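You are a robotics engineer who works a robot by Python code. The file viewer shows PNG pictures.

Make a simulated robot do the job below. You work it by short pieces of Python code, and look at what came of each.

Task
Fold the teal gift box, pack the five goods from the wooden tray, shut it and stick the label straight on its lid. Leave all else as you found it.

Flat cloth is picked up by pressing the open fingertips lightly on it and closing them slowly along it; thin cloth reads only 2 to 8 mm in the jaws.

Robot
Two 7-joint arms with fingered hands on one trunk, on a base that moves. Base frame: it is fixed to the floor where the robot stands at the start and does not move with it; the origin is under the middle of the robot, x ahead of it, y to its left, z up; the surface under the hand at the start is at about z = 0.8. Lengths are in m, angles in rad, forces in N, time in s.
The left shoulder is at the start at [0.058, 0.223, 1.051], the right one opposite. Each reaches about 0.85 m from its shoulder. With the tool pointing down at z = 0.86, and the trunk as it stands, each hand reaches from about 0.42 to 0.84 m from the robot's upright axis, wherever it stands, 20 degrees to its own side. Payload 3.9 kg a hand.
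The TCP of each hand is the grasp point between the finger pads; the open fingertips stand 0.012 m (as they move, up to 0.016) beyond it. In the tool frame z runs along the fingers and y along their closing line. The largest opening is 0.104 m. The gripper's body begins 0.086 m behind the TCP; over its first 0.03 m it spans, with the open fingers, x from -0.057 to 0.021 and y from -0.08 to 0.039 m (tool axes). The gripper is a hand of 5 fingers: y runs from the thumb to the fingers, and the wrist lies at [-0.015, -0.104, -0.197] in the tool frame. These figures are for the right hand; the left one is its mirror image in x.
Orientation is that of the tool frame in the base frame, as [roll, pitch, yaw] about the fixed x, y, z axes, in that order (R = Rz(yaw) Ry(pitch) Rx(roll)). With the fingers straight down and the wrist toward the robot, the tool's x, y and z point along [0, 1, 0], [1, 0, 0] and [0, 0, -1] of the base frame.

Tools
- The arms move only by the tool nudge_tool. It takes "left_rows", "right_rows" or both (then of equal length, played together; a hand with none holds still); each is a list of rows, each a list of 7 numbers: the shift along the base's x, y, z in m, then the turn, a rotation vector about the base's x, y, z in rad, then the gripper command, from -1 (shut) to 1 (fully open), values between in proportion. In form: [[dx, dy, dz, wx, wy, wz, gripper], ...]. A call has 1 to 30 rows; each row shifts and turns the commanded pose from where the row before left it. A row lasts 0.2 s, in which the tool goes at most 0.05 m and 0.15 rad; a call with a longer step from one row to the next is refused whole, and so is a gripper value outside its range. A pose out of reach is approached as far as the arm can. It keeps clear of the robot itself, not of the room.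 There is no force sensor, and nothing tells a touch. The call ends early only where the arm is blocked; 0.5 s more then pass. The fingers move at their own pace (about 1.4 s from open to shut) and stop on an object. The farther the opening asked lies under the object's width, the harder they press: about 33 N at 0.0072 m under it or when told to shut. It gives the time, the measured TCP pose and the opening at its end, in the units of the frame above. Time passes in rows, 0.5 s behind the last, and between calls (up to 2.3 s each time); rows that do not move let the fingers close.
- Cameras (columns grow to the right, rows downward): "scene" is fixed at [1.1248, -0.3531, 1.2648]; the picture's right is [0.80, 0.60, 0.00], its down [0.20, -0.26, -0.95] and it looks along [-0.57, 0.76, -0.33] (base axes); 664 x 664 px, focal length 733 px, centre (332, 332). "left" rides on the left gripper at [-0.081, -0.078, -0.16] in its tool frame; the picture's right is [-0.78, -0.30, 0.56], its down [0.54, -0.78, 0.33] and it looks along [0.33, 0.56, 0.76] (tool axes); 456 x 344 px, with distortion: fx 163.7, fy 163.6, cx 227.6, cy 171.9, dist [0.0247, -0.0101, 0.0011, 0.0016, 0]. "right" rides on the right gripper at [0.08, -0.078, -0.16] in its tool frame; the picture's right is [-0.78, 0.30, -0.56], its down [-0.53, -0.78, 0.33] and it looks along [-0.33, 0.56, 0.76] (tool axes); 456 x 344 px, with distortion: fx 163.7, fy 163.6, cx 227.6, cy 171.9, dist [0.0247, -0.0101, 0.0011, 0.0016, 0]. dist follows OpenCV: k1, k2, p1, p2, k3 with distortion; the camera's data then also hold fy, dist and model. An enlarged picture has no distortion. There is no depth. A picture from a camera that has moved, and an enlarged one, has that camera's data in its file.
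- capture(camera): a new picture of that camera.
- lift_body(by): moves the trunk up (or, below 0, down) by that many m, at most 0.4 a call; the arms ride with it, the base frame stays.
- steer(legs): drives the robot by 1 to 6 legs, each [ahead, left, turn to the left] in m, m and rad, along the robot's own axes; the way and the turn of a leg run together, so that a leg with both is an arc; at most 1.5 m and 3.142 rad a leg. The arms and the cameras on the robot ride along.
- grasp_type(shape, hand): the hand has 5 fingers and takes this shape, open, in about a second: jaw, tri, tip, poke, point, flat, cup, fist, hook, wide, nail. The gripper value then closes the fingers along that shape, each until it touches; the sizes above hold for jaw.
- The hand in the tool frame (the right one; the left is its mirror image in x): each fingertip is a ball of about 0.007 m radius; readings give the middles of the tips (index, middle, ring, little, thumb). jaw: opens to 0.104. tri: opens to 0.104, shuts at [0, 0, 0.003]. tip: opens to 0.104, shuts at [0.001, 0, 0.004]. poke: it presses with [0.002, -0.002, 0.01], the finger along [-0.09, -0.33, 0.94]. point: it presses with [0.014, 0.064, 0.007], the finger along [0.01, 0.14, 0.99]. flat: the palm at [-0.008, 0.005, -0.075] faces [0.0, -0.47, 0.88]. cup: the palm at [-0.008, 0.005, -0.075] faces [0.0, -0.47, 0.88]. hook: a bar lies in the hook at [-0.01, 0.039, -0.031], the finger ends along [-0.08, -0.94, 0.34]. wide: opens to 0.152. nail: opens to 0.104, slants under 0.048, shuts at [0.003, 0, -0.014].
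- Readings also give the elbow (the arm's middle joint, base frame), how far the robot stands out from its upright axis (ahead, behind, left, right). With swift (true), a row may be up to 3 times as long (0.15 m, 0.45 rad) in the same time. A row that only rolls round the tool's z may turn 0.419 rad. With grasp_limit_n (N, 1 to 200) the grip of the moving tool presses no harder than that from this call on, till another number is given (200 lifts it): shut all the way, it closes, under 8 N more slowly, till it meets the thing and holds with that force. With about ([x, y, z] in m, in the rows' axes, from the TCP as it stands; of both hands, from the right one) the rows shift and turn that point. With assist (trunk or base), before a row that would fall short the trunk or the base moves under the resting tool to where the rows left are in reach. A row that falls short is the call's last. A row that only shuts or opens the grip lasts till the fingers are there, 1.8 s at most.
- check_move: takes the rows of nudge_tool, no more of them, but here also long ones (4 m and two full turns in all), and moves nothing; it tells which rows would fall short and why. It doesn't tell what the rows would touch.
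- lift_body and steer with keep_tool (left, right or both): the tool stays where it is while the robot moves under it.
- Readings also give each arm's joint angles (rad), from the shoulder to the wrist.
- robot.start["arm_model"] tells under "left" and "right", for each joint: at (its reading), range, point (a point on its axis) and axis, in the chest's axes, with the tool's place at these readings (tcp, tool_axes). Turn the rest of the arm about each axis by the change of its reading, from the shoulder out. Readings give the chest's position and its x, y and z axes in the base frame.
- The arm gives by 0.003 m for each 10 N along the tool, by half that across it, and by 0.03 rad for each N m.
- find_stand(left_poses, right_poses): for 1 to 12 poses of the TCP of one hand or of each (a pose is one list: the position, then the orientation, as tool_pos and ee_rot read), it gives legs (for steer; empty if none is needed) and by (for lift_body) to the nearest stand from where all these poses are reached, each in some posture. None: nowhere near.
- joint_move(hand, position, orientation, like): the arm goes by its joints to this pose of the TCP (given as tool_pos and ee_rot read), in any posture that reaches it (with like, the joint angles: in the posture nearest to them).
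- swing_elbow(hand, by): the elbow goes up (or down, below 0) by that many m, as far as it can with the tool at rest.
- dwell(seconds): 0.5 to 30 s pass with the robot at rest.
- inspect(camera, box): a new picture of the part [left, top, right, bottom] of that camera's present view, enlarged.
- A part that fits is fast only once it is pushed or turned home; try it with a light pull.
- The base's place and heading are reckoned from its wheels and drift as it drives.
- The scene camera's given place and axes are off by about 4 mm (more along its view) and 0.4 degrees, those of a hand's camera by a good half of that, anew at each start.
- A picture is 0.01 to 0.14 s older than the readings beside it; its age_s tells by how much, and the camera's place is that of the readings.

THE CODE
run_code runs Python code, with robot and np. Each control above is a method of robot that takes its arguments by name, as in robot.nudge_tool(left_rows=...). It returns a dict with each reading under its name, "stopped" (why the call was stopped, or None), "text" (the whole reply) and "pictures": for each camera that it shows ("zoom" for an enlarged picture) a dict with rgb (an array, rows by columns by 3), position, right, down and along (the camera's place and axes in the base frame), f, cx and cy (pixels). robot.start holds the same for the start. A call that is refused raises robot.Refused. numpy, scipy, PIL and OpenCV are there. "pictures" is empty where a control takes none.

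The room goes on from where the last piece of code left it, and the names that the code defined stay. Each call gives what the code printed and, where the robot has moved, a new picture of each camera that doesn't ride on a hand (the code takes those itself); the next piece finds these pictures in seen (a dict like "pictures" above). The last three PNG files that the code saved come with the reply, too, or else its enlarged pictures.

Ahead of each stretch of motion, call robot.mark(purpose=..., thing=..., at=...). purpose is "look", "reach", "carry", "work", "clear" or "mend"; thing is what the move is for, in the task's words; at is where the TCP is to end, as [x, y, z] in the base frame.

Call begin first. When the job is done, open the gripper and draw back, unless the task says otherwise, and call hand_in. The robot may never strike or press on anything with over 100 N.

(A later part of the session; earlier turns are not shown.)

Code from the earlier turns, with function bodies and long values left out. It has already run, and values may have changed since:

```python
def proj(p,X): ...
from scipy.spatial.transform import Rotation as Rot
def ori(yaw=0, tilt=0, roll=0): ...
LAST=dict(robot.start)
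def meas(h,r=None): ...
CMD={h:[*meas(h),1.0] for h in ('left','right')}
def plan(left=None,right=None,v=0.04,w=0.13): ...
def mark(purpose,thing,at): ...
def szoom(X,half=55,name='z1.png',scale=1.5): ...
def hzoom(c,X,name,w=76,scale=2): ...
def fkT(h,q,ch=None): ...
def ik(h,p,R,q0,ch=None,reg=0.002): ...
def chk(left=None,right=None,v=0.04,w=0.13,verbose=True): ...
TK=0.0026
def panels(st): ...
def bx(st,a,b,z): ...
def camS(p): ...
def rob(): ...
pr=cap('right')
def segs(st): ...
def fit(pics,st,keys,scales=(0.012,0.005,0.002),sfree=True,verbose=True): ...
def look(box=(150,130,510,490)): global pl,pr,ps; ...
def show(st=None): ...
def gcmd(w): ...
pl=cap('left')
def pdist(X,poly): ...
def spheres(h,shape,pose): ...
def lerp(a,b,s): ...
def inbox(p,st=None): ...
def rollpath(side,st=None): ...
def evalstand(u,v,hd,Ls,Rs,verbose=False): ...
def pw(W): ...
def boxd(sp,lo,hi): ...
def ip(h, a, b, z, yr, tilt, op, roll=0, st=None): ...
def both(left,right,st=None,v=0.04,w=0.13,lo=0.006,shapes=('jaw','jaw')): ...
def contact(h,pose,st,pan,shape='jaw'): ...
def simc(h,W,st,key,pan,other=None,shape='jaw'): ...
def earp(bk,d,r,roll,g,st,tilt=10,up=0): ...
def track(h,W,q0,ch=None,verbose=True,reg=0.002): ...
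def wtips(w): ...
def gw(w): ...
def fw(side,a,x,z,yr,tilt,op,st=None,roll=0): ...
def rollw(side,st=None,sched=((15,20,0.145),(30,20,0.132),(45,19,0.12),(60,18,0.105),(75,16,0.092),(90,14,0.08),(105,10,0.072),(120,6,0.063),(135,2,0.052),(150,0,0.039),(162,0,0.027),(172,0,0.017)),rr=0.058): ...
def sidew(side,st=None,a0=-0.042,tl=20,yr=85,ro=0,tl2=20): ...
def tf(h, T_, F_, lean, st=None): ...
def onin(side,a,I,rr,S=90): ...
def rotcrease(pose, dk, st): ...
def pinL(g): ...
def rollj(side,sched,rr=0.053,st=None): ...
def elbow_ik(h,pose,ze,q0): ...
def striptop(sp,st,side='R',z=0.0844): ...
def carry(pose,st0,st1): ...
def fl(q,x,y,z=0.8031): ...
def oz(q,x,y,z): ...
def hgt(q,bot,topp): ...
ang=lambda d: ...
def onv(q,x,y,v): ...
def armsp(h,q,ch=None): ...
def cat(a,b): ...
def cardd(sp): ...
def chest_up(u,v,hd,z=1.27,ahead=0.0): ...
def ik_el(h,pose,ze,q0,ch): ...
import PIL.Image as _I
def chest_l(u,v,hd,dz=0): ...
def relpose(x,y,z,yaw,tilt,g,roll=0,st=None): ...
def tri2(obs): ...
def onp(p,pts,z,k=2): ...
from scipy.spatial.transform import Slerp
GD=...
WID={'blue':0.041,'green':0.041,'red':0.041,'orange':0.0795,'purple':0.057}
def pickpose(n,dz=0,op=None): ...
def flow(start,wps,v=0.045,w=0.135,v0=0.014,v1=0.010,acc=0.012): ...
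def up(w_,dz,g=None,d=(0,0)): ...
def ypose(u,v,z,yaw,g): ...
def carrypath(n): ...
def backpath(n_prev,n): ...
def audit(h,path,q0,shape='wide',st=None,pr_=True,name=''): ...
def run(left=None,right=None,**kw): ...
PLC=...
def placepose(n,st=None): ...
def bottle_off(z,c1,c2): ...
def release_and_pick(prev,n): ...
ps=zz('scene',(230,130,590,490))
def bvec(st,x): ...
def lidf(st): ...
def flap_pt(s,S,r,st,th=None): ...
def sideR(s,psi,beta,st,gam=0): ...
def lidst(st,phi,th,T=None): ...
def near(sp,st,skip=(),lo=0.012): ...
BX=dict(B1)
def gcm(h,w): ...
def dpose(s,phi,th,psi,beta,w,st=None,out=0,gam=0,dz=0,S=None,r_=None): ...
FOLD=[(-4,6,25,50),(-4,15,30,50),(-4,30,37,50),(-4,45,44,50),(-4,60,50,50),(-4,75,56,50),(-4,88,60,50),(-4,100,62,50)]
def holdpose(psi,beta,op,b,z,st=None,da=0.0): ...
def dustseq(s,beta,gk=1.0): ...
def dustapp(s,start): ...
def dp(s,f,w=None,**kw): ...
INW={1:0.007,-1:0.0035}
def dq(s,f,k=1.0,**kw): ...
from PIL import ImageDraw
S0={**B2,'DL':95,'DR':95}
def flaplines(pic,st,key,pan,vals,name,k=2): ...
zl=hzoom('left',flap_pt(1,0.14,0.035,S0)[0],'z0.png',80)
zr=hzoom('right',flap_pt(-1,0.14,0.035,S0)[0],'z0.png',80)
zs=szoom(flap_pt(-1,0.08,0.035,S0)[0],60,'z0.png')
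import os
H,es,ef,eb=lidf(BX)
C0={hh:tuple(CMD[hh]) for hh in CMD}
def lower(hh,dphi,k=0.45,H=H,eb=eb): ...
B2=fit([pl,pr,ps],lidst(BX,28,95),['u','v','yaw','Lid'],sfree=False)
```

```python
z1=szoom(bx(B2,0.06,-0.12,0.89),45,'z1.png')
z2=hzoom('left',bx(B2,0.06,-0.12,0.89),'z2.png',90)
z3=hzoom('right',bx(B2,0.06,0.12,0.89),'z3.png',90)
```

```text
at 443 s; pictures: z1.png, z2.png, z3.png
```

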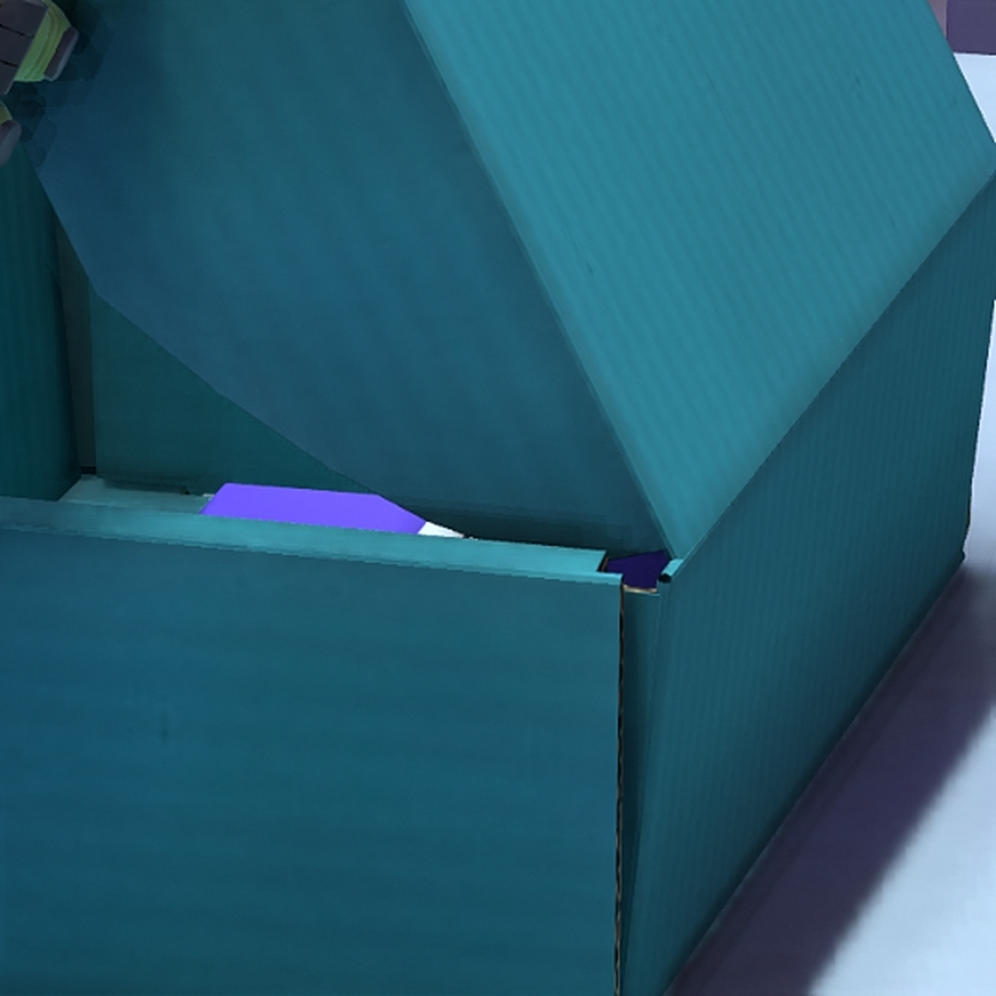

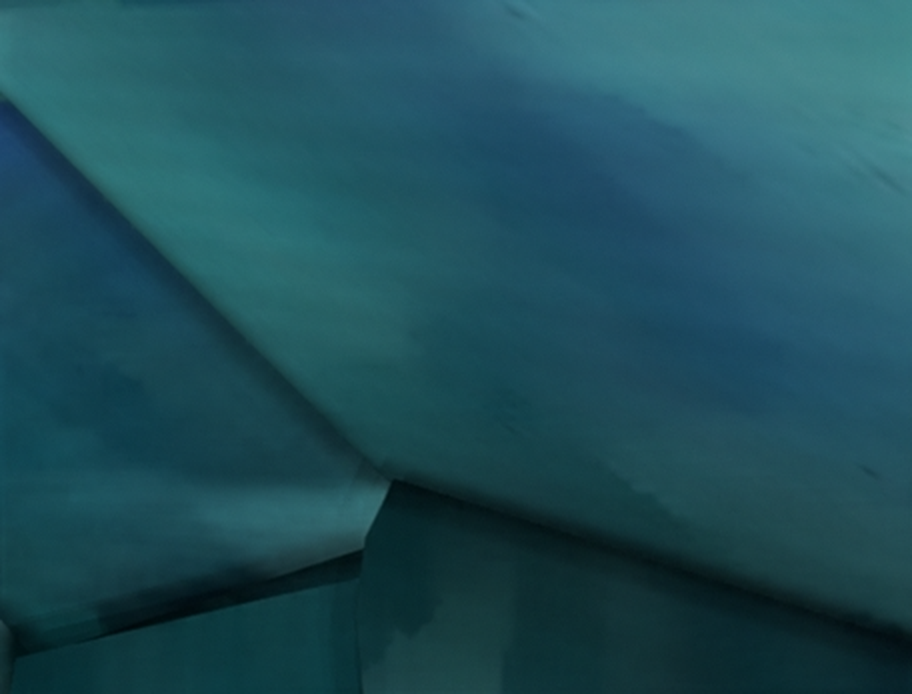

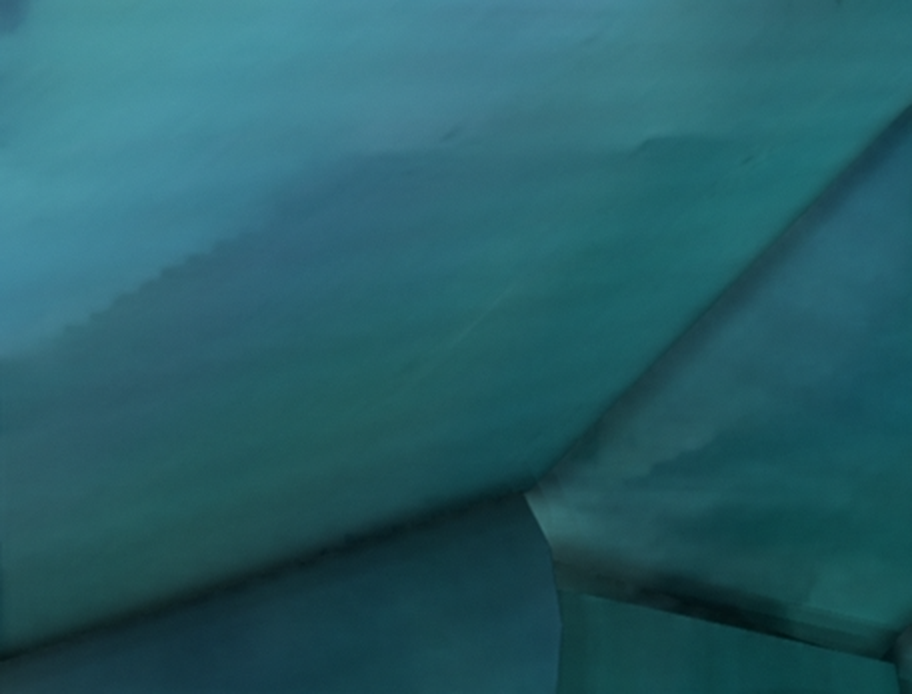

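```python
run([lower('left',d) for d in (42,49,55,60)],[lower('right',d) for d in (42,49,55,60)])
look((200,130,560,490)); B2=fit([pl,pr,ps],lidst(B2,51,95),['u','v','yaw','Lid','Bk'],sfree=False); show(B2)
z1=szoom(bx(B2,0.0,-0.12,0.92),62,'z1.png')
```

```text
t 444.6 stopped: None
left pos [0.5726 0.6533 0.9144] err mm [-1.6  6.6  3.6] rot err [-0.001 -0.011  0.011] w 0.0058 elbow [0.34 0.94 0.94] q [ 1.29  0.64 -1.57  2.21 -0.37 -1.84  2.83]
right pos [0.5692 0.4272 0.9152] err mm [ 0.9 -3.9  4.7] rot err [-0.002 -0.011 -0.01 ] w 0.0067 elbow [0.33 0.15 0.96] q [ 1.4   0.58 -1.68  2.17 -0.3  -1.87  2.91]
{'u': 0.6121, 'v': 0.5396, 'yaw': -1.2, 'Lid': 54.2, 'Bk': 87.3} inliers [0.42, 0.49, 0.67] scene off [ 0.2  0.  -0.1]
at 445 s; pictures: scene, z2.png, z3.png, z1.png
```

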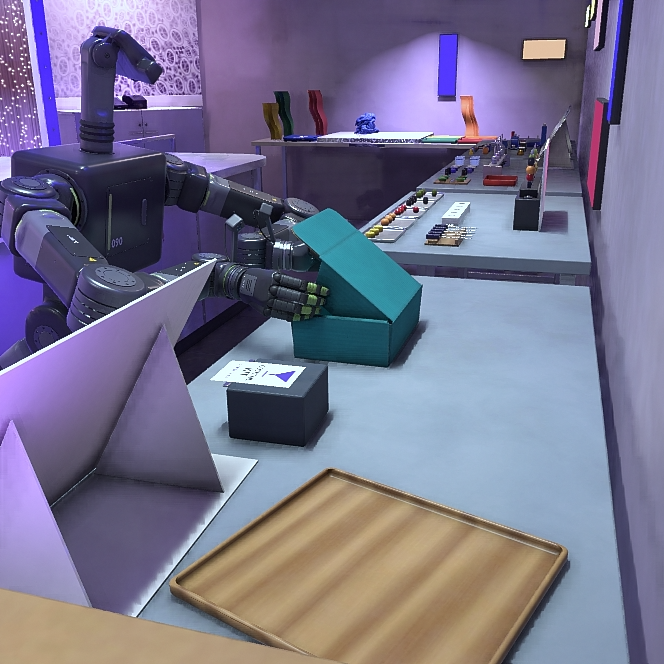

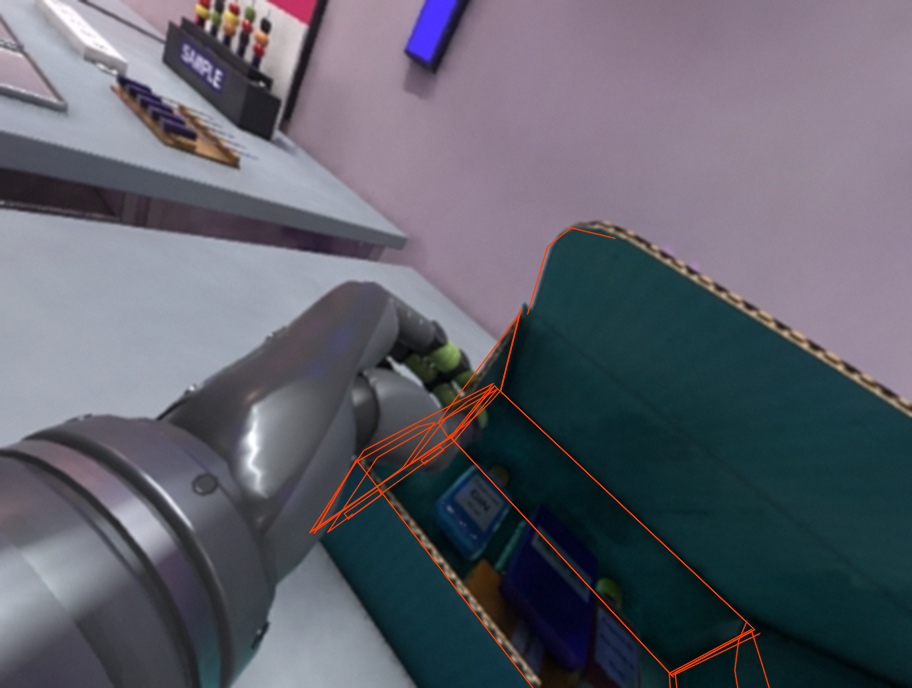

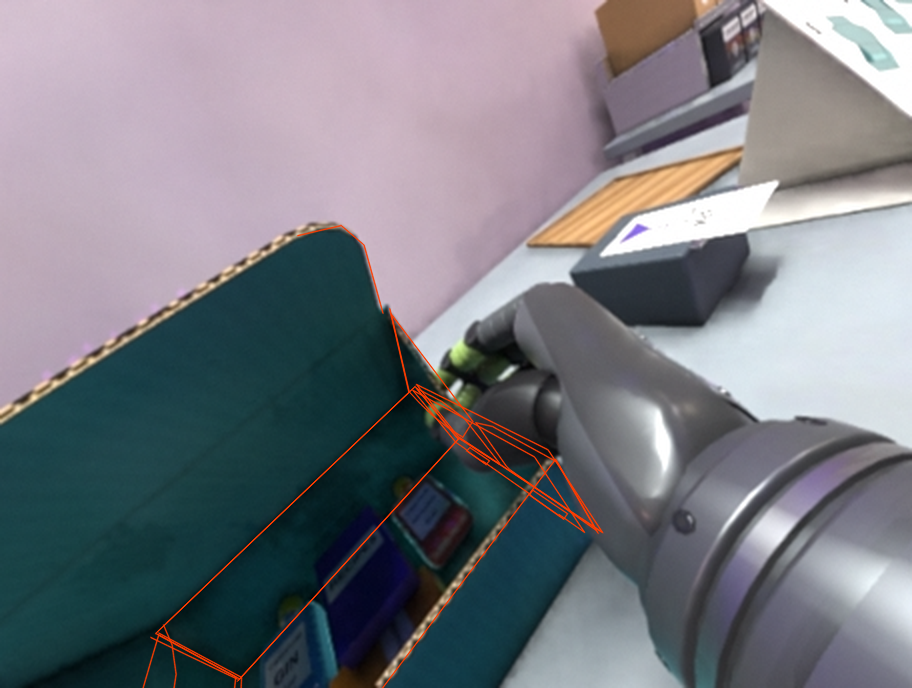

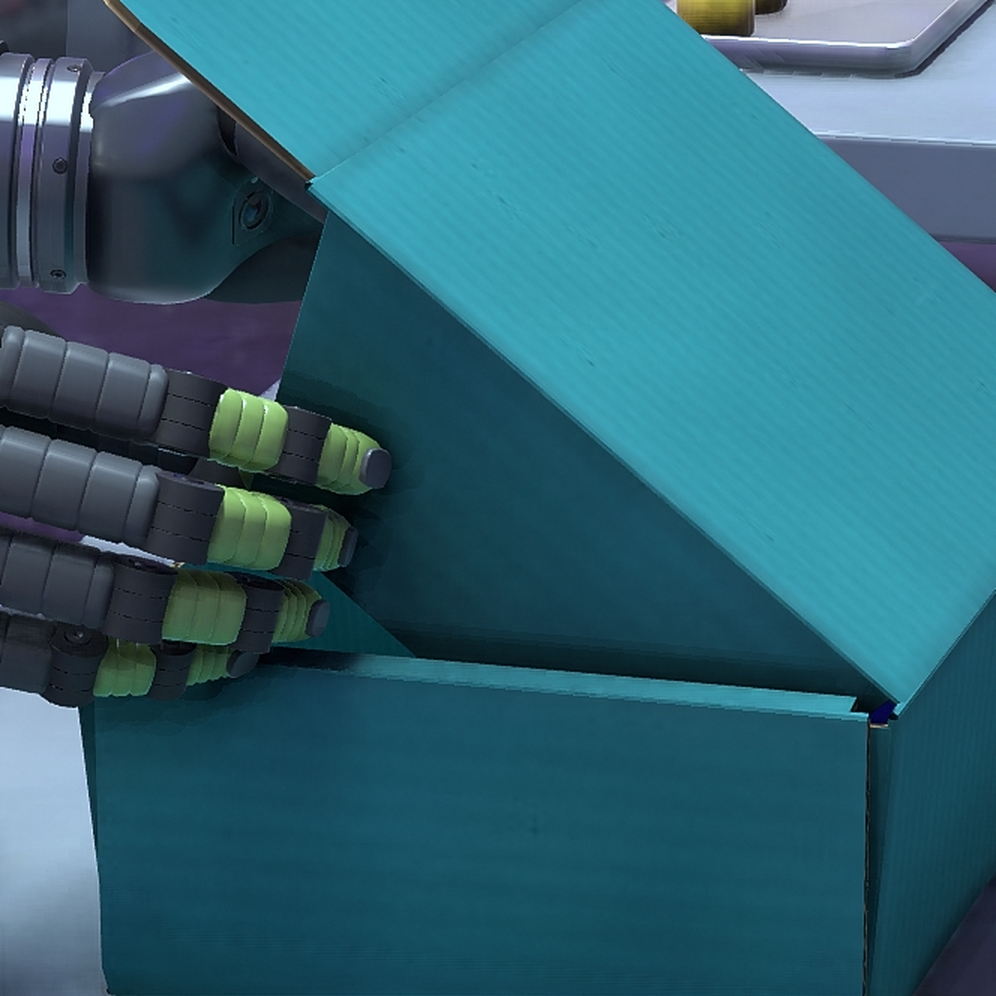

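```python
BX=dict(B2); BX.update(DL=89,DR=89,T=0)
def phi_of(st): return st['Lid']-90+st['Bk']
def tuck_pt(r_,b,st):
    H,es,ef,eb=lidf(st); T_=np.radians(st.get('T',0)); et=np.cos(T_)*es+np.sin(T_)*ef; nt=np.sin(T_)*es-np.cos(T_)*ef
    return H+0.164*es+r_*et+b*eb,nt
BTK=0.090
def tpinch(phi,T,tilt,w,r_=0.05,out=0,st=None,yr=0):
    st=lidst(st or BX,phi,89,T); p,n=tuck_pt(r_,BTK,st); R_=ori(st['yaw']+yr,tilt); return (p-(0.003+out)*R_[:,2],R_,-1 if w is None else gcmd(w))
def exitp(hh,s):
    p,R_=meas(hh); Rc=CMD[hh][1]; e=bvec(BX,[0,s,0]); a_=bvec(BX,[1,0,0])
    w0=(p+0.004*e+[0,0,0.001],Rc,gcm(hh,0.024)); return w0,(w0[0]-0.04*a_+0.012*e+[0,0,0.012],Rc,w0[2])
l0,l1=exitp('left',1); r0,r1=exitp('right',-1)
HP=(-25,35,0.10,0.09,0.85)
hp_=holdpose(*HP,da=0.008); hpre=(hp_[0]-0.045*hp_[1][:,2]+bvec(BX,[0.0,0.012,0]),hp_[1],hp_[2])
LH=[l0+(2,)]+flow(l0,[l1,(bx(BX,-0.085,0.19,0.93),sideR(1,35,25,BX),gw(0.06)),(bx(BX,0.0,0.225,0.905),sideR(1,-5,33,BX),gw(0.1)),hpre],v1=0.015)
ph0=phi_of(BX)-2
Rm=Rot.from_matrix([r1[1],tpinch(ph0,0,70,0.05)[1]]); rmid=Slerp([0,1],Rm)(0.5).as_matrix()
RH=[r0+(2,)]+flow(r0,[r1,(bx(BX,-0.165,-0.06,0.975),rmid,gcmd(0.04)),tpinch(ph0,0,70,0.06,out=0.06)],v1=0.015)
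print(len(LH),len(RH))
ps_,n=plan(LH,RH,0.049,0.148)
for i in range(n):
    a=spheres('left','wide',ps_['left'][i]); b=spheres('right','jaw',ps_['right'][i]); d=(np.linalg.norm(a[1][:,None]-b[1],axis=2)-a[2][:,None]-b[2]).min()
    print(i,round(d*1000),near(a,BX,lo=0.008),near(b,BX,lo=0.008))
for hh,W in (('left',LH),('right',RH)):
    Q=track(hh,W,LAST[hh+'_joint angles'],verbose=False); print(hh,Q[-1].round(2),fkT(hh,Q[-1])[2][3].round(2),np.abs(Q[:,5]).max().round(2))
print(chk(LH,RH,0.049,0.148))
```

```text
16 14
0 82 {'dustL': (-8, 't0'), 'outL': (1, 't2'), 'inL': (5, 't2')} {'dustR': (-7, 't0'), 'outR': (2, 't2'), 'inR': (7, 't2')}
1 91 {'dustL': (2, 't0')} {'dustR': (3, 't0')}
2 100 {'dustL': (3, 't0')} {'dustR': (6, 'tt')}
3 120 {} {}
4 149 {} {}
5 172 {} {}
6 191 {} {}
7 205 {} {}
8 213 {} {}
9 208 {} {}
10 204 {} {}
11 201 {} {}
12 196 {} {}
13 197 {} {}
14 200 {} {}
15 208 {} {}
16 210 {} {}
left [ 1.46  0.6  -1.22  0.75  2.34 -1.17 -0.22] [0.37 0.93 0.99] 1.88
right [ 1.26 -0.07 -1.44  2.07 -0.81 -1.87  1.07] [0.36 0.36 0.91] 1.98
17 rows; every row is in reach
True
at 445 s; pictures: scene
```

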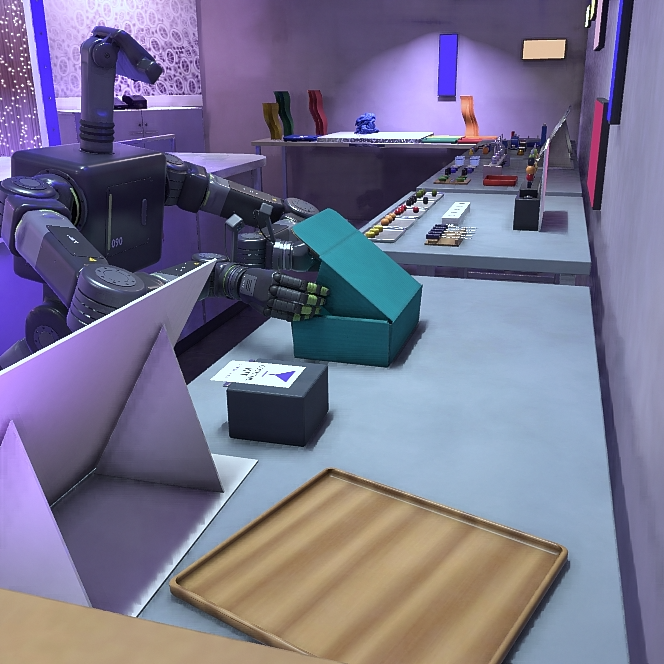

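```python
import inspect as _ii
look((200,130,560,490)); show()
print(rob()); 
for h in ['left','right']: print(h,np.round(LAST[h+'_joint angles'],2), CMD[h][0].round(3), CMD[h][2])
print(len(LH),len(RH))
for w_ in (LH[-1],RH[-1]): print(w_[0].round(3),w_[1].round(2),w_[2])
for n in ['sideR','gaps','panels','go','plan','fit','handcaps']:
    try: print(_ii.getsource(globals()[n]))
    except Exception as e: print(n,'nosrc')
```

```text
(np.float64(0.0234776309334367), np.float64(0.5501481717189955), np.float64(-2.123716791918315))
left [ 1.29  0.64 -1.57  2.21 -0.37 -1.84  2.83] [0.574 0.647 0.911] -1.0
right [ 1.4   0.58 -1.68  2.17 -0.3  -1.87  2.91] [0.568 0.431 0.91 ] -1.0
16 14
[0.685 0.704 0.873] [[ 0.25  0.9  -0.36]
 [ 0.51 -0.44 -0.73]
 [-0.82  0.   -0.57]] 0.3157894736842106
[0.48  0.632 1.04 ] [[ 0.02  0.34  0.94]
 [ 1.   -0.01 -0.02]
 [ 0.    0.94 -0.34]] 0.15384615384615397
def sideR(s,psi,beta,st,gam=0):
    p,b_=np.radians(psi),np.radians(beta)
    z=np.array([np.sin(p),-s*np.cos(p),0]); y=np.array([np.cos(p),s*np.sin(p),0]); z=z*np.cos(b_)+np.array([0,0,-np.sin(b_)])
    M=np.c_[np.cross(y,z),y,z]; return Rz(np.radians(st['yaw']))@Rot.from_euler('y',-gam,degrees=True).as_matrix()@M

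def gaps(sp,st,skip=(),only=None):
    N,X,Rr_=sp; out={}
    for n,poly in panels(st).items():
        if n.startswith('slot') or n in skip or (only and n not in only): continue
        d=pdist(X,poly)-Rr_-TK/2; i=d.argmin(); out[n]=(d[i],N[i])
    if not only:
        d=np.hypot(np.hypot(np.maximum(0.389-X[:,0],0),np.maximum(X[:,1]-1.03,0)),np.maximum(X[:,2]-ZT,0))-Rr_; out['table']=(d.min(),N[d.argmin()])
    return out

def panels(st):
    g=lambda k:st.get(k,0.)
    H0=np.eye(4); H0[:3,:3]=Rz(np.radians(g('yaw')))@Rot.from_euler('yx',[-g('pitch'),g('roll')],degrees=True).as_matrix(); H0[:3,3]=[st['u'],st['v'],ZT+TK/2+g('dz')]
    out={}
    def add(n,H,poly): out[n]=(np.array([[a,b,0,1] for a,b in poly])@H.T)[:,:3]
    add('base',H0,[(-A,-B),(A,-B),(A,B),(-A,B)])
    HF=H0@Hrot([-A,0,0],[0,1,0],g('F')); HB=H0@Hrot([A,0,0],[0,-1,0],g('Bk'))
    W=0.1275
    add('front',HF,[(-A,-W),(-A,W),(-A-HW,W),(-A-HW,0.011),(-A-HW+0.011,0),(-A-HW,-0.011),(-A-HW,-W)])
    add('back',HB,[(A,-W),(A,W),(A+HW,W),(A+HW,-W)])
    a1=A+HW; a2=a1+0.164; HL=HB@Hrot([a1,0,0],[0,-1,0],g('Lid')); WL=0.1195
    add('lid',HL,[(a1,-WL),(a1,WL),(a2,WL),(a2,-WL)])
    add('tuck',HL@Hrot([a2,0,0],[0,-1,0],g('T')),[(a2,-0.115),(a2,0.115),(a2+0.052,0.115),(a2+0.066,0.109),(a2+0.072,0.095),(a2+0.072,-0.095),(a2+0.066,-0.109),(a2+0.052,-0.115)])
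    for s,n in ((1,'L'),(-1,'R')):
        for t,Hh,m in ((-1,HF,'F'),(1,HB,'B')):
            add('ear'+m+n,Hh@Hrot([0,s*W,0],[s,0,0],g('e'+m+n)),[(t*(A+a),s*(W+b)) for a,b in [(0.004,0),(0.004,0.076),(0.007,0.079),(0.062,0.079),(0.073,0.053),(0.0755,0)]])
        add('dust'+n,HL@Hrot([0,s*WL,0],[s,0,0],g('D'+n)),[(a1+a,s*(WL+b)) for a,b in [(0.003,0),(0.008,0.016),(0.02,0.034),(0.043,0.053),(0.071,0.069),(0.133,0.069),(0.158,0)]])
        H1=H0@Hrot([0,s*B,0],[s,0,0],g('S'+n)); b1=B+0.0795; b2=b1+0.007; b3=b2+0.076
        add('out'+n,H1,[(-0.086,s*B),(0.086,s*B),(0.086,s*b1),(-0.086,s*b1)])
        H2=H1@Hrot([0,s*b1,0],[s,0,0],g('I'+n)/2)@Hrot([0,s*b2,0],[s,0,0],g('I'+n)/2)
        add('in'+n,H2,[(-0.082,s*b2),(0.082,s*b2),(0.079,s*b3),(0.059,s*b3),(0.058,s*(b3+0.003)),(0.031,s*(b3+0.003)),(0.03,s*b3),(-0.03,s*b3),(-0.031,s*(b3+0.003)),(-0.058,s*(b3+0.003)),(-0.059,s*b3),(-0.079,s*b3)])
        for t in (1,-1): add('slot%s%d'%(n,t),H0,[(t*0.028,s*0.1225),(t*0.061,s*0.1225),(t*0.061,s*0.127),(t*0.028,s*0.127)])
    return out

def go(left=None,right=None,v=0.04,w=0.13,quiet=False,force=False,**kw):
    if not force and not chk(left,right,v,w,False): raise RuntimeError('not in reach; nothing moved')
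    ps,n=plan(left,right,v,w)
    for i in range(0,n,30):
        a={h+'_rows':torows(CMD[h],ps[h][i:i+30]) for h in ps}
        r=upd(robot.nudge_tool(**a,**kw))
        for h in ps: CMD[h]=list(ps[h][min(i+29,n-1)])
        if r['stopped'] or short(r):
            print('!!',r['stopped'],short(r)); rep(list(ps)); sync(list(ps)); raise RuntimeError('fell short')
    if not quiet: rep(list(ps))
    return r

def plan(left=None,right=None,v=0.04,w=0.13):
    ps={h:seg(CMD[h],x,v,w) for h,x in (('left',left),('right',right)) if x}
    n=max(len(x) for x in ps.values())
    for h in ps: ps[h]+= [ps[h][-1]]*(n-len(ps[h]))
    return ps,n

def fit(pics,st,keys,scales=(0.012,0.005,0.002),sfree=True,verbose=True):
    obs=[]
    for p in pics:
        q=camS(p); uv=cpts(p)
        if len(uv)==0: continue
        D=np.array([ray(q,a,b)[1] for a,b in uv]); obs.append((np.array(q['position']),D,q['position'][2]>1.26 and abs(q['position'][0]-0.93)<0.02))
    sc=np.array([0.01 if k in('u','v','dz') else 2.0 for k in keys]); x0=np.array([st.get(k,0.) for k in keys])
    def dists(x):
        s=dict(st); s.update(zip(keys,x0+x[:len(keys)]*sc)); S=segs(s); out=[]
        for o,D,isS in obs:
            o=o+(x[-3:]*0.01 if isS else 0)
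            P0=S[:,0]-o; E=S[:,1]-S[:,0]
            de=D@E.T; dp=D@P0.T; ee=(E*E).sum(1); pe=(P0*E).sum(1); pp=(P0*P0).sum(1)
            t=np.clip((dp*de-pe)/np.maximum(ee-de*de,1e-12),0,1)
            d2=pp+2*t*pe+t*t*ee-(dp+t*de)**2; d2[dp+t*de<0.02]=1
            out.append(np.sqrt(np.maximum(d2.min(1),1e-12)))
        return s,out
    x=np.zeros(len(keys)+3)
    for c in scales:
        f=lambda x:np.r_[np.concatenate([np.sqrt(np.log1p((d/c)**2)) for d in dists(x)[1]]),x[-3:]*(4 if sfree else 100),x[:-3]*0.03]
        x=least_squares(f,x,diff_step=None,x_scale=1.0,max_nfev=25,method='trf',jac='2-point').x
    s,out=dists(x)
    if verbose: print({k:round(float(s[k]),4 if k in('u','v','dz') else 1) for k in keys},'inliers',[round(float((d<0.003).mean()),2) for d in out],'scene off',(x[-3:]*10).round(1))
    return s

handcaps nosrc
at 445 s; pictures: z1.png, z2.png, z3.png
```

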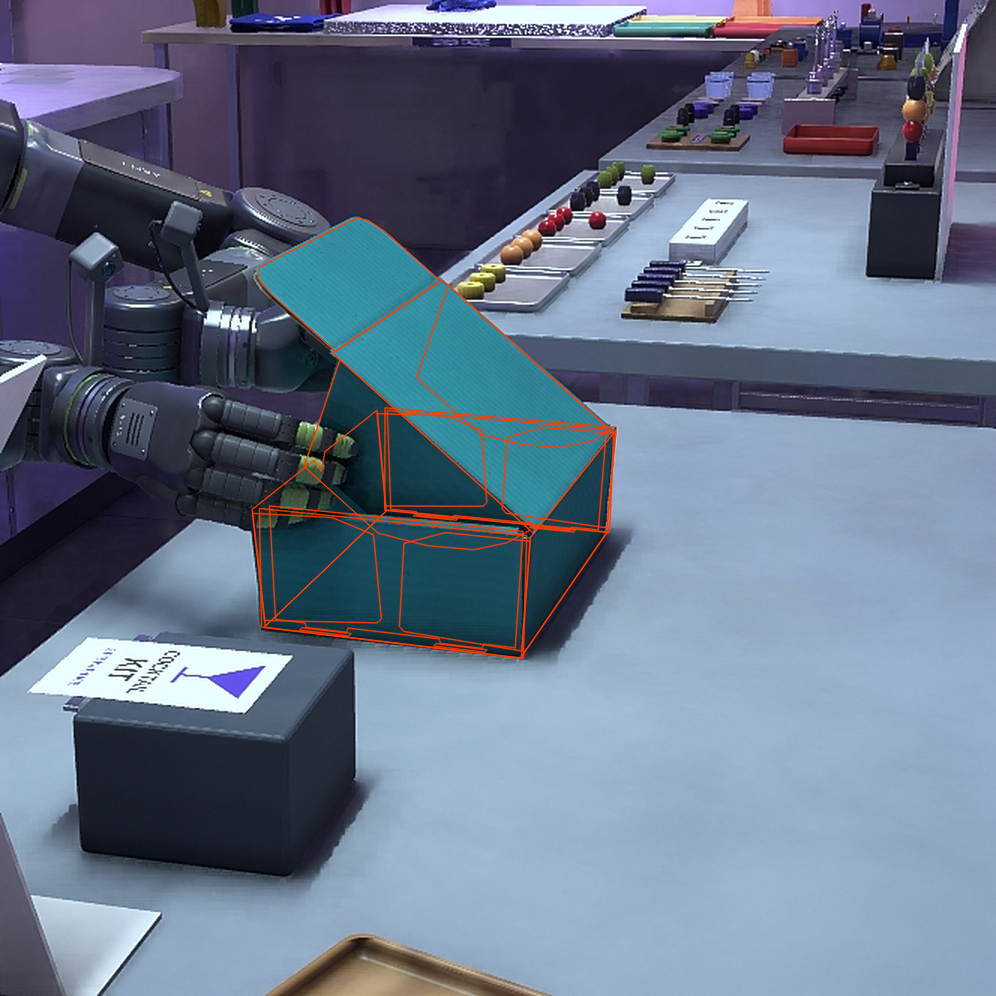

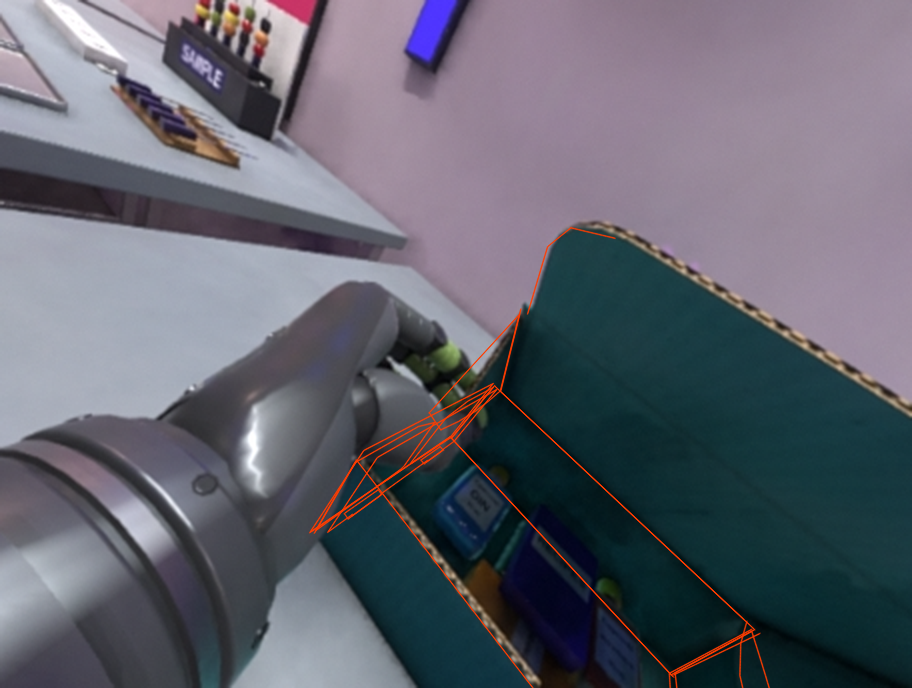

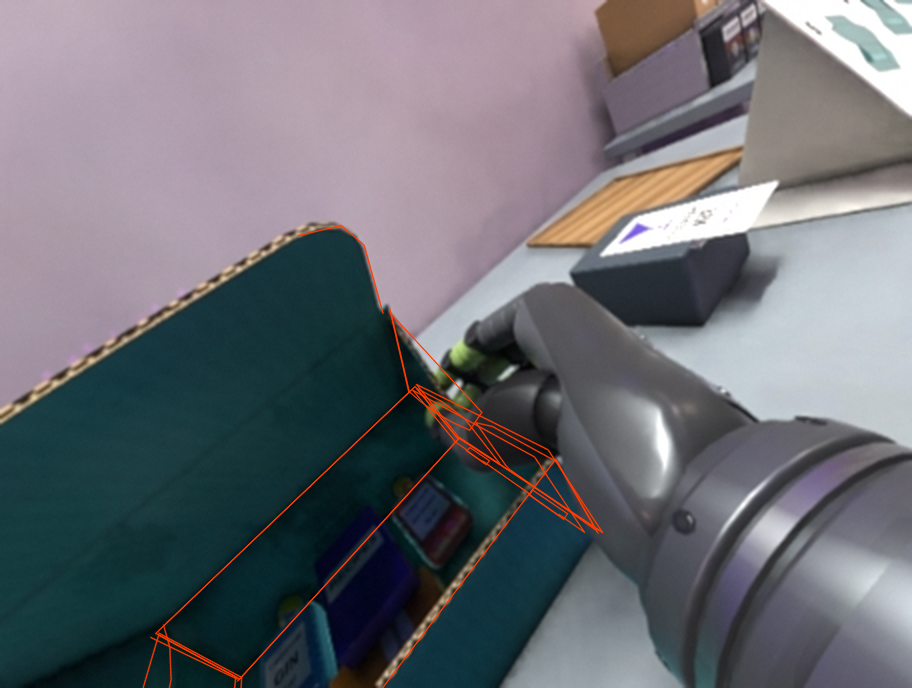

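```python
am=robot.start['arm_model']
print([ (np.round(j['range'],2).tolist()) for j in (am['right']['joints'] if 'joints' in am['right'] else [])] or am['right'].keys())
qR=np.array(LAST['right_joint angles']); qL=np.array(LAST['left_joint angles'])
print(ph0,BTK,HP)
Q=track('right',RH,qR,verbose=False); print(Q[-1].round(2))
for yr in (0,15,25):
    print('yr',yr)
    W=[tpinch(ph0,0,70,0.06,out=0.06,yr=yr),tpinch(ph0,0,70,0.06,yr=yr),tpinch(ph0+4,25,75,None,yr=yr),tpinch(ph0+8,55,70,None,yr=yr)]
    track('right',W,Q[-1])
```

```text
dict_keys(['at', 'range', 'point', 'axis', 'slides', 'tcp', 'tool_axes'])
49.45514761915728 0.09 (-25, 35, 0.1, 0.09, 0.85)
[ 1.26 -0.07 -1.44  2.07 -0.81 -1.87  1.07]
yr 0
[ 1.26 -0.07 -1.44  2.07 -0.81 -1.87  1.07] 0.0 elbow [0.36 0.36 0.91]
[ 1.25 -0.   -1.41  1.93 -0.77 -1.71  1.21] 0.0 elbow [0.36 0.33 0.91]
[ 1.2   0.02 -1.54  1.92 -0.93 -1.73  1.29] 0.0 elbow [0.35 0.33 0.89]
[ 1.14  0.02 -1.55  1.91 -0.9  -1.74  1.31] 0.0 elbow [0.34 0.33 0.87]
yr 15
[ 1.26  0.16 -1.39  2.26 -0.65 -1.6   1.18] 0.0 elbow [0.36 0.28 0.91]
[ 1.26  0.18 -1.39  2.07 -0.65 -1.43  1.31] 0.0 elbow [0.36 0.27 0.91]
[ 1.19  0.2  -1.5   2.05 -0.87 -1.44  1.41] 0.0 elbow [0.35 0.27 0.89]
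[ 1.14  0.2  -1.53  2.05 -0.84 -1.45  1.41] 0.0 elbow [0.34 0.27 0.87]
yr 25
[ 1.27  0.34 -1.36  2.32 -0.54 -1.36  1.29] 0.0 elbow [0.35 0.22 0.92]
[ 1.27  0.3  -1.37  2.11 -0.58 -1.21  1.39] 0.0 elbow [0.35 0.23 0.92]
[ 1.17  0.31 -1.46  2.1  -0.84 -1.2   1.5 ] 0.0 elbow [0.34 0.23 0.89]
[ 1.13  0.32 -1.49  2.1  -0.81 -1.21  1.49] 0.0 elbow [0.33 0.23 0.88]
at 445 s; pictures: none, as the robot has not moved
```

```python
print(np.round(am['right']['range'],2).tolist())
names=[k for k,v in globals().items() if not k.startswith('_') and not callable(v)]
print(names[-220:])
hzoom('left',bx(BX,-0.05,0.0,0.85),'g1.png',90); hzoom('right',bx(BX,-0.05,0.0,0.85),'g2.png',90)
```

```text
[[-1.15, 2.97], [-0.4, 2.57], [-2.57, 2.57], [0.03, 2.51], [-2.86, 2.86], [-2.01, 2.01], [-3.0, 3.0]]
['yr', 'tl', 'EBR', 'Lp', 'Rp', 'E2', 'bk', 'OUT', 'EFR', 'F_', 'FIN', 'g3', 'TOE', 'SV', 'ro', 'B2', 'hL2', 'oth2', 'APP', 'Wd', 'Q', 'hv', 'p1', 'p2', 'JO', 'WO', 'HCSRC', 'SW', 'RW', 'SCH', 'Q2', 'Q3', 'tent', 'SU', 'ot', 'S_', 'I_', 'BK', 'TL', 'Q0', 'TRN', 'TL2', 'pz', 'pz2', 'e_', 'rr_', 'PF', 'JC', 'P0', 'Pg', 'Q2b', 'ze', 'pm', 'q_', 'pz1', 'pz3', 'B3', 'gR', 'gR3', 'GW', 'EFL', 'SWL', 'RWL', 'pressL', 'park', 'OLD', 'B1', 'qk', 'a0', 'N', 'X', 'EX', 'ps_', 'op', 'G_', 'gi', 'tt', 'zr', 'zl', 'zs', 'fin', 'g', 'sh', 'PR', 'x', 'y', 'zz_', 'g1', 'g2', 'gs', 'q1', 'q2', 'ZF', 'ho', 'hpu', 'O', 'P_', 'hb', 'lab', 'cp', 'I3', 'row', 'dz', 'rr', 'cR', 'J', 'c2', 'pc', 'sf', 'ff', 'ap', 'CARD', 'GD', 'QR0', 'st_', 'ch', 'fl_', 'px', 'QL0', 'BP', 'A_', 'RA', 'LA', 'STP', 'qr', 'qs', 'o1', 'd1', 'd2', 'nrm', 'lab_r', 'tray_r', 'lab_s', 'g_', 'BT', 'rel', 'a_', 'LC', 'ql', 's0', 'out', 'pos', 'M', 'hh', 't1', 't2', 't3', 'labs', 'Pl', 'Pr', 'Or', 'WID', 'ZB', 'cur', 'prev', 'path', 'C', 'OFF',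 'ZG', 'cp_', 'PLC', 'P1', 'pic_o', 'zg', 'pic', 'g0', 'bp', 'BC', 'S', 'r_', 'psi', 'phi', 'D', 'w1', 'PULL', 'w2', 'pa', 'pb', 'w3', 'pc_', 'FOLD', 'LOWER', 'k', 'v_', 'c_', 'STC', 'pl0', 'chC', 'pr1', 'st0', 'n0', 'gk', 'lab_r2', 'BETA', 'AL', 'AR', 'SL_', 'SR_', 'INW', 'ImageDraw', 'H', 'es', 'ef', 'eb', 'C0', 'dphi', 'BTK', 'l0', 'l1', 'r0', 'r1', 'HP', 'hp_', 'hpre', 'LH', 'ph0', 'rmid', 'RH', 'am', 'qL']
at 445 s; pictures: g1.png, g2.png
```

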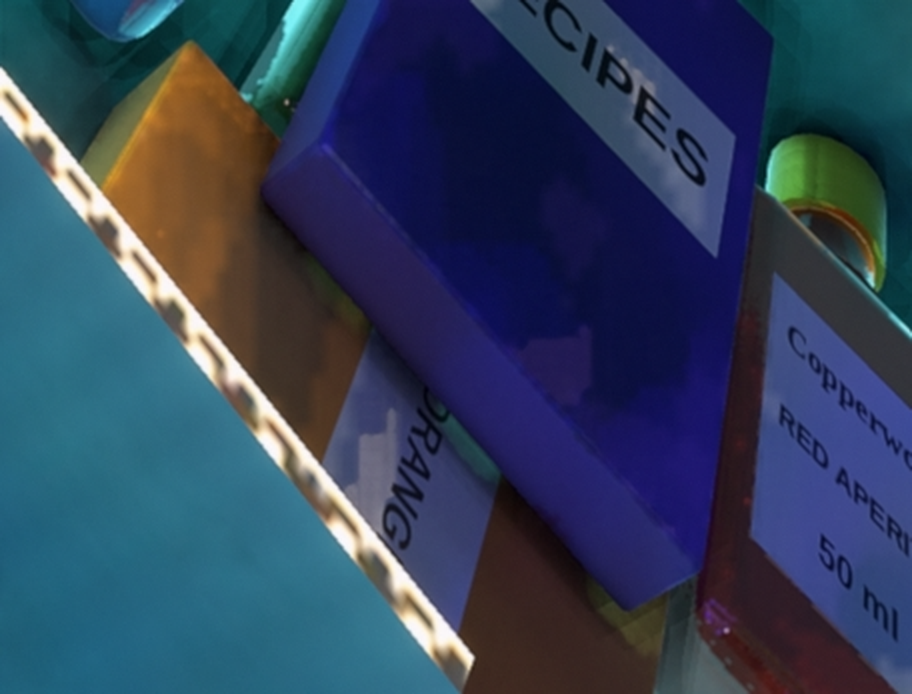

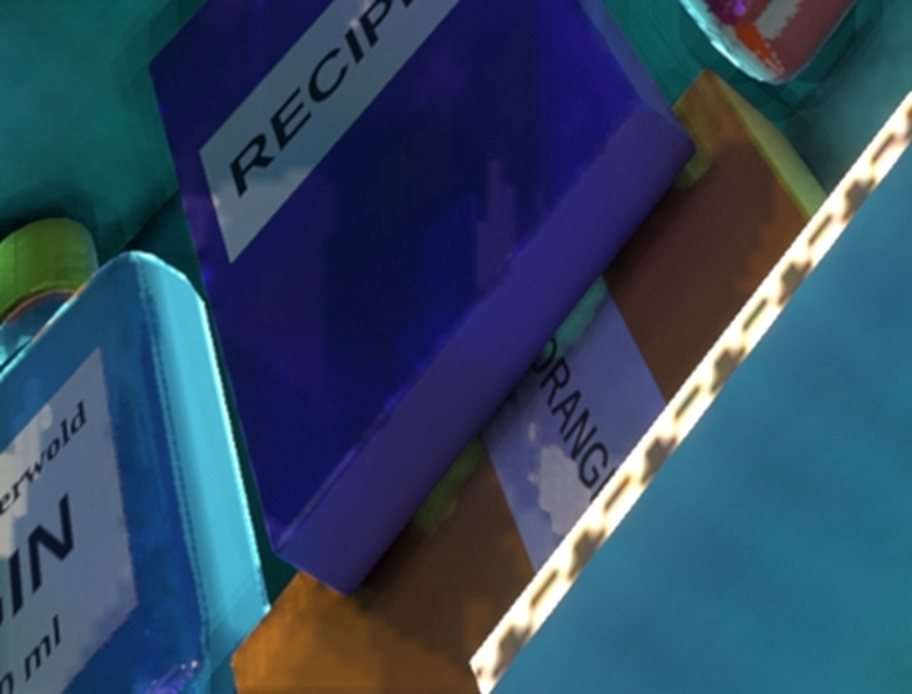

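```python
print(GD); print(WID); 
try: print(PLC)
except Exception as e: print(e)
g1=hzoom('left',bx(BX,-0.05,0.0,0.85),'g1.png',90); g2=hzoom('right',bx(BX,-0.05,0.0,0.85),'g2.png',90)
for z in (0.825,0.83,0.835,0.84):
    print(z, inbox(onp(g1,[(190,42)],z,2)[0]).round(4), inbox(onp(g2,[(708,70)],z,2)[0]).round(4), inbox(onp(g2,[(234,660)],z,2)[0]).round(4))
```

```text
{'blue': (0.7345, -0.025, -20.5), 'green': (0.71, -0.101, -17.9), 'red': (0.685, -0.177, -15.1), 'orange': (0.872, -0.0915, -15.7), 'purple': (0.864, -0.222, -26.0)}
{'blue': 0.041, 'green': 0.041, 'red': 0.041, 'orange': 0.0795, 'purple': 0.057}
{'orange': (-0.0455, 0.0, 0.8166), 'blue': (np.float64(0.018146601881942507), 0.06, np.float64(0.8216000000000001)), 'green': (np.float64(0.016991502878421254), -0.004, np.float64(0.8218)), 'red': (np.float64(0.01768439625731148), -0.067, np.float64(0.8207000000000001)), 'purple': (0.012, -0.003, 0.8371000000000001)}
0.825 [-0.0143  0.0411  0.825 ] [-0.0137 -0.0372  0.825 ] [-0.0155  0.0417  0.825 ]
0.83 [-0.0193  0.042   0.83  ] [-0.0187 -0.0382  0.83  ] [-0.0204  0.0387  0.83  ]
0.835 [-0.0243  0.0429  0.835 ] [-0.0237 -0.0392  0.835 ] [-0.0254  0.0356  0.835 ]
0.84 [-0.0293  0.0439  0.84  ] [-0.0287 -0.0402  0.84  ] [-0.0303  0.0326  0.84  ]
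at 445 s; pictures: g1.png, g2.png
```

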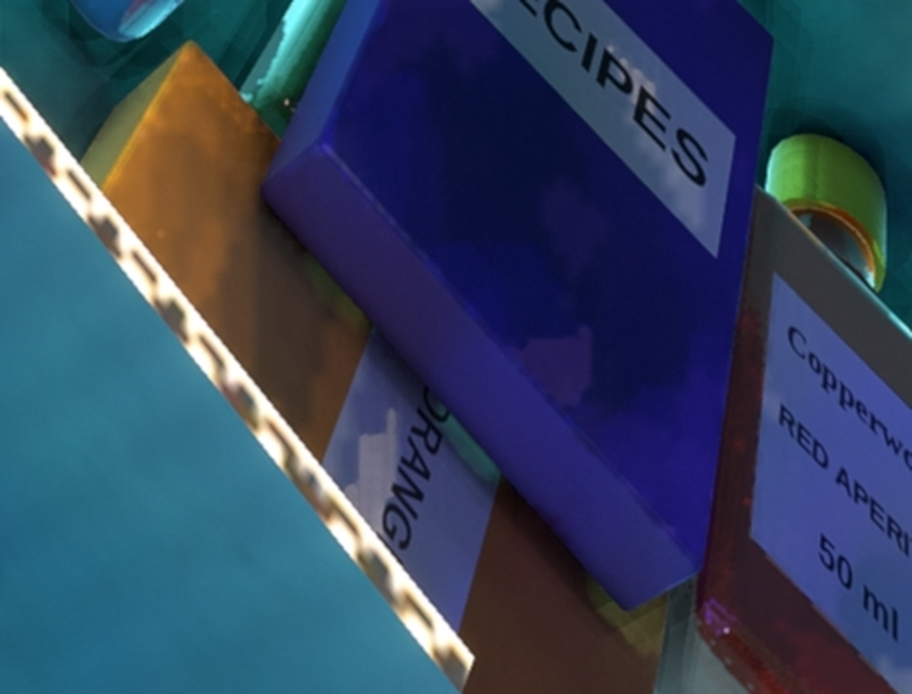

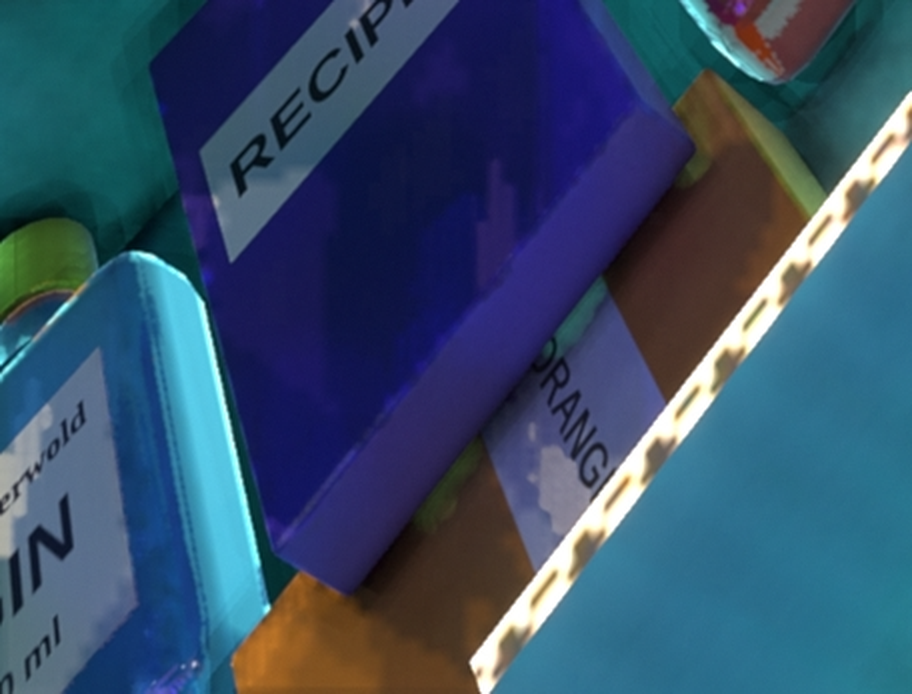

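```python
def tpush(phi,T,tilt,w,r_=0.04,yr=0,st=None,gap=0.0,b=None):
    st=lidst(st or BX,phi,89,T); p,n=tuck_pt(r_,(BTK if b is None else b)-0.011,st); R_=ori(st['yaw']+yr,tilt)
    return (p+n*(TK/2+0.007+gap)-R_@np.array([-0.011,0.007+w/2,0.004]),R_,gcmd(w))
YR=8
q=Q[-1]
seq=[(50,0,tpinch(50,0,70,None,yr=YR)),(52,20,tpinch(52,20,78,None,yr=YR)),(52,40,tpinch(52,40,80,None,yr=YR)),(52,55,tpinch(52,55,80,None,yr=YR)),
     (52,58,tpush(52,58,72,0.06,0.045,YR)),(55,72,tpush(55,72,68,0.06,0.04,YR)),(58,88,tpush(58,88,65,0.06,0.04,YR)),(62,100,tpush(62,100,65,0.06,0.04,YR)),(68,100,tpush(68,100,62,0.06,0.035,YR)),(73,99,tpush(73,99,60,0.06,0.03,YR))]
for ph,T_,w_ in seq:
    for _ in range(3): q,e=ik('right',w_[0],w_[1],q,None,0.002)
    s=lidst(BX,ph,89,T_); sp=spheres('right','jaw',w_); tip=tuck_pt(0.072,0,s)[0]
    print(ph,T_,'tcp',inbox(w_[0]).round(3),'tip',inbox(tip)[[0,2]].round(3),q.round(2),round(e,3),near(cat(sp,armsp('right',q)),s,lo=0.015))
```

```text
50 0 tcp [-0.079  0.09   1.018] tip [-0.093  1.031] [ 1.25  0.09 -1.41  2.02 -0.71 -1.57  1.26] 0.0 {'tuck': (-2, 'tt')}
52 20 tcp [-0.092  0.09   0.997] tip [-0.11   1.003] [ 1.21  0.12 -1.53  1.98 -0.93 -1.57  1.38] 0.0 {'tuck': (-2, 'tt')}
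52 40 tcp [-0.094  0.09   0.98 ] tip [-0.113  0.978] [ 1.18  0.12 -1.58  1.94 -1.01 -1.57  1.43] 0.0 {'tuck': (-2, 'tt')}
52 55 tcp [-0.092  0.09   0.967] tip [-0.11  0.96] [ 1.17  0.13 -1.6   1.92 -1.03 -1.57  1.46] 0.0 {'tuck': (-3, 't1')}
52 58 tcp [-0.103  0.088  0.939] tip [-0.109  0.956] [ 1.12  0.13 -1.59  1.98 -0.93 -1.6   1.41] 0.0 {'tuck': (0, 't1')}
55 72 tcp [-0.102  0.087  0.924] tip [-0.104  0.93 ] [ 1.11  0.13 -1.57  1.98 -0.88 -1.6   1.4 ] 0.0 {'front': (14, 'tt'), 'tuck': (0, 't1')}
58 88 tcp [-0.101  0.087  0.906] tip [-0.091  0.907] [ 1.09  0.13 -1.57  1.97 -0.84 -1.6   1.4 ] 0.0 {'front': (14, 'tt'), 'tuck': (0, 't1')}
62 100 tcp [-0.098  0.087  0.889] tip [-0.079  0.888] [ 1.07  0.14 -1.59  1.93 -0.87 -1.58  1.44] 0.0 {'front': (12, 'tt'), 'tuck': (0, 't1')}
68 100 tcp [-0.102  0.087  0.878] tip [-0.079  0.871] [ 1.05  0.14 -1.59  1.95 -0.83 -1.59  1.43] 0.0 {'tuck': (0, 't1')}
73 99 tcp [-0.105  0.087  0.869] tip [-0.079  0.856] [ 1.04  0.14 -1.58  1.95 -0.8  -1.59  1.42] 0.0 {'front': (13, 't0'), 'lid': (14, 'f1'), 'tuck': (0, 't1')}
at 445 s; pictures: none, as the robot has not moved
```

```python
def allg(sp,poly,n=4):
    N,X,Rr_=sp; d=pdist(X,poly)-Rr_-TK/2; o={}
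    for i in d.argsort():
        if str(N[i]) not in o: o[str(N[i])]=round(d[i]*1000)
        if len(o)>=n: break
    return o
q=Q[-1]
for ph,T_,tl in [(48,0,68),(50,20,82),(50,40,90),(50,60,92),(50,72,92),(50,72,100),(50,80,95),(52,90,95)]:
    w_=tpinch(ph,T_,tl,0.003,r_=0.052,yr=YR)
    for _ in range(3): q,e=ik('right',w_[0],w_[1],q,None,0.002)
    s=lidst(BX,ph,89,T_); sp=spheres('right','jaw',w_); al=cat(sp,armsp('right',q))
    print(ph,T_,tl,'lag',ph+T_-tl,inbox(w_[0]).round(3),q.round(2),round(e,3),near(al,s,skip=('tuck',),lo=0.04),allg(sp,panels(s)['tuck'],7))
```

```text
48 0 68 lag -20 [-0.075  0.09   1.025] [ 1.26  0.08 -1.36  2.02 -0.65 -1.57  1.22] 0.0 {'lid': (40, 'tt')} {'tt': -1, 't0': -1, 't1': 1, 't3': 1, 't2': 2, 'f0': 2, 'f3': 3}
50 20 82 lag -12 [-0.09   0.09   1.003] [ 1.22  0.12 -1.55  1.95 -1.   -1.56  1.42] 0.0 {'table': (35, 'elbow')} {'tt': -1, 't0': 0, 't1': 1, 't2': 2, 't3': 2, 'f3': 4, 'f0': 5}
50 40 90 lag 0 [-0.093  0.09   0.985] [ 1.2   0.13 -1.65  1.85 -1.19 -1.57  1.55] 0.0 {'table': (30, 'elbow')} {'tt': 0, 't0': 0, 't1': 0, 't2': 1, 't3': 3, 'f3': 7, 'f0': 9}
50 60 92 lag 18 [-0.09   0.09   0.967] [ 1.18  0.12 -1.68  1.78 -1.26 -1.58  1.62] 0.0 {'lid': (39, 't1'), 'table': (23, 'wrist')} {'t1': -1, 'tt': -1, 't0': 0, 't2': 0, 't3': 5, 'th': 6, 'f0': 13}
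50 72 92 lag 30 [-0.085  0.09   0.958] [ 1.17  0.12 -1.69  1.75 -1.27 -1.58  1.65] 0.0 {'lid': (38, 't1'), 'dustL': (36, 'tt'), 'table': (13, 'wrist')} {'t1': -2, 'tt': -2, 't0': -1, 't2': -1, 'th': 2, 't3': 6, 'f0': 14}
50 72 100 lag 22 [-0.085  0.09   0.957] [ 1.17  0.1  -1.74  1.64 -1.4  -1.62  1.75] 0.0 {'front': (38, 'th'), 'lid': (39, 't1'), 'dustL': (35, 'tt'), 'table': (-17, 'wrist')} {'t1': -2, 'tt': -1, 't2': 0, 't0': 0, 'th': 4, 't3': 5, 'f0': 13}
50 80 95 lag 35 [-0.08   0.09   0.951] [ 1.17  0.12 -1.72  1.69 -1.32 -1.59  1.71] 0.0 {'front': (35, 'th'), 'lid': (37, 't1'), 'dustL': (31, 'tt'), 'table': (-5, 'wrist')} {'t1': -3, 'tt': -2, 't0': -1, 't2': -1, 'th': 1, 't3': 6, 'f0': 14}
52 90 95 lag 47 [-0.076  0.09   0.939] [ 1.16  0.11 -1.73  1.65 -1.33 -1.6   1.75] 0.0 {'front': (22, 'th'), 'lid': (36, 't1'), 'dustL': (26, 'tt'), 'inL': (38, 'th'), 'table': (-15, 'wrist')} {'tt': -6, 't1': -4, 't2': -3, 't0': -3, 'th': -1, 't3': 6, 'f1': 13}
at 445 s; pictures: none, as the robot has not moved
```

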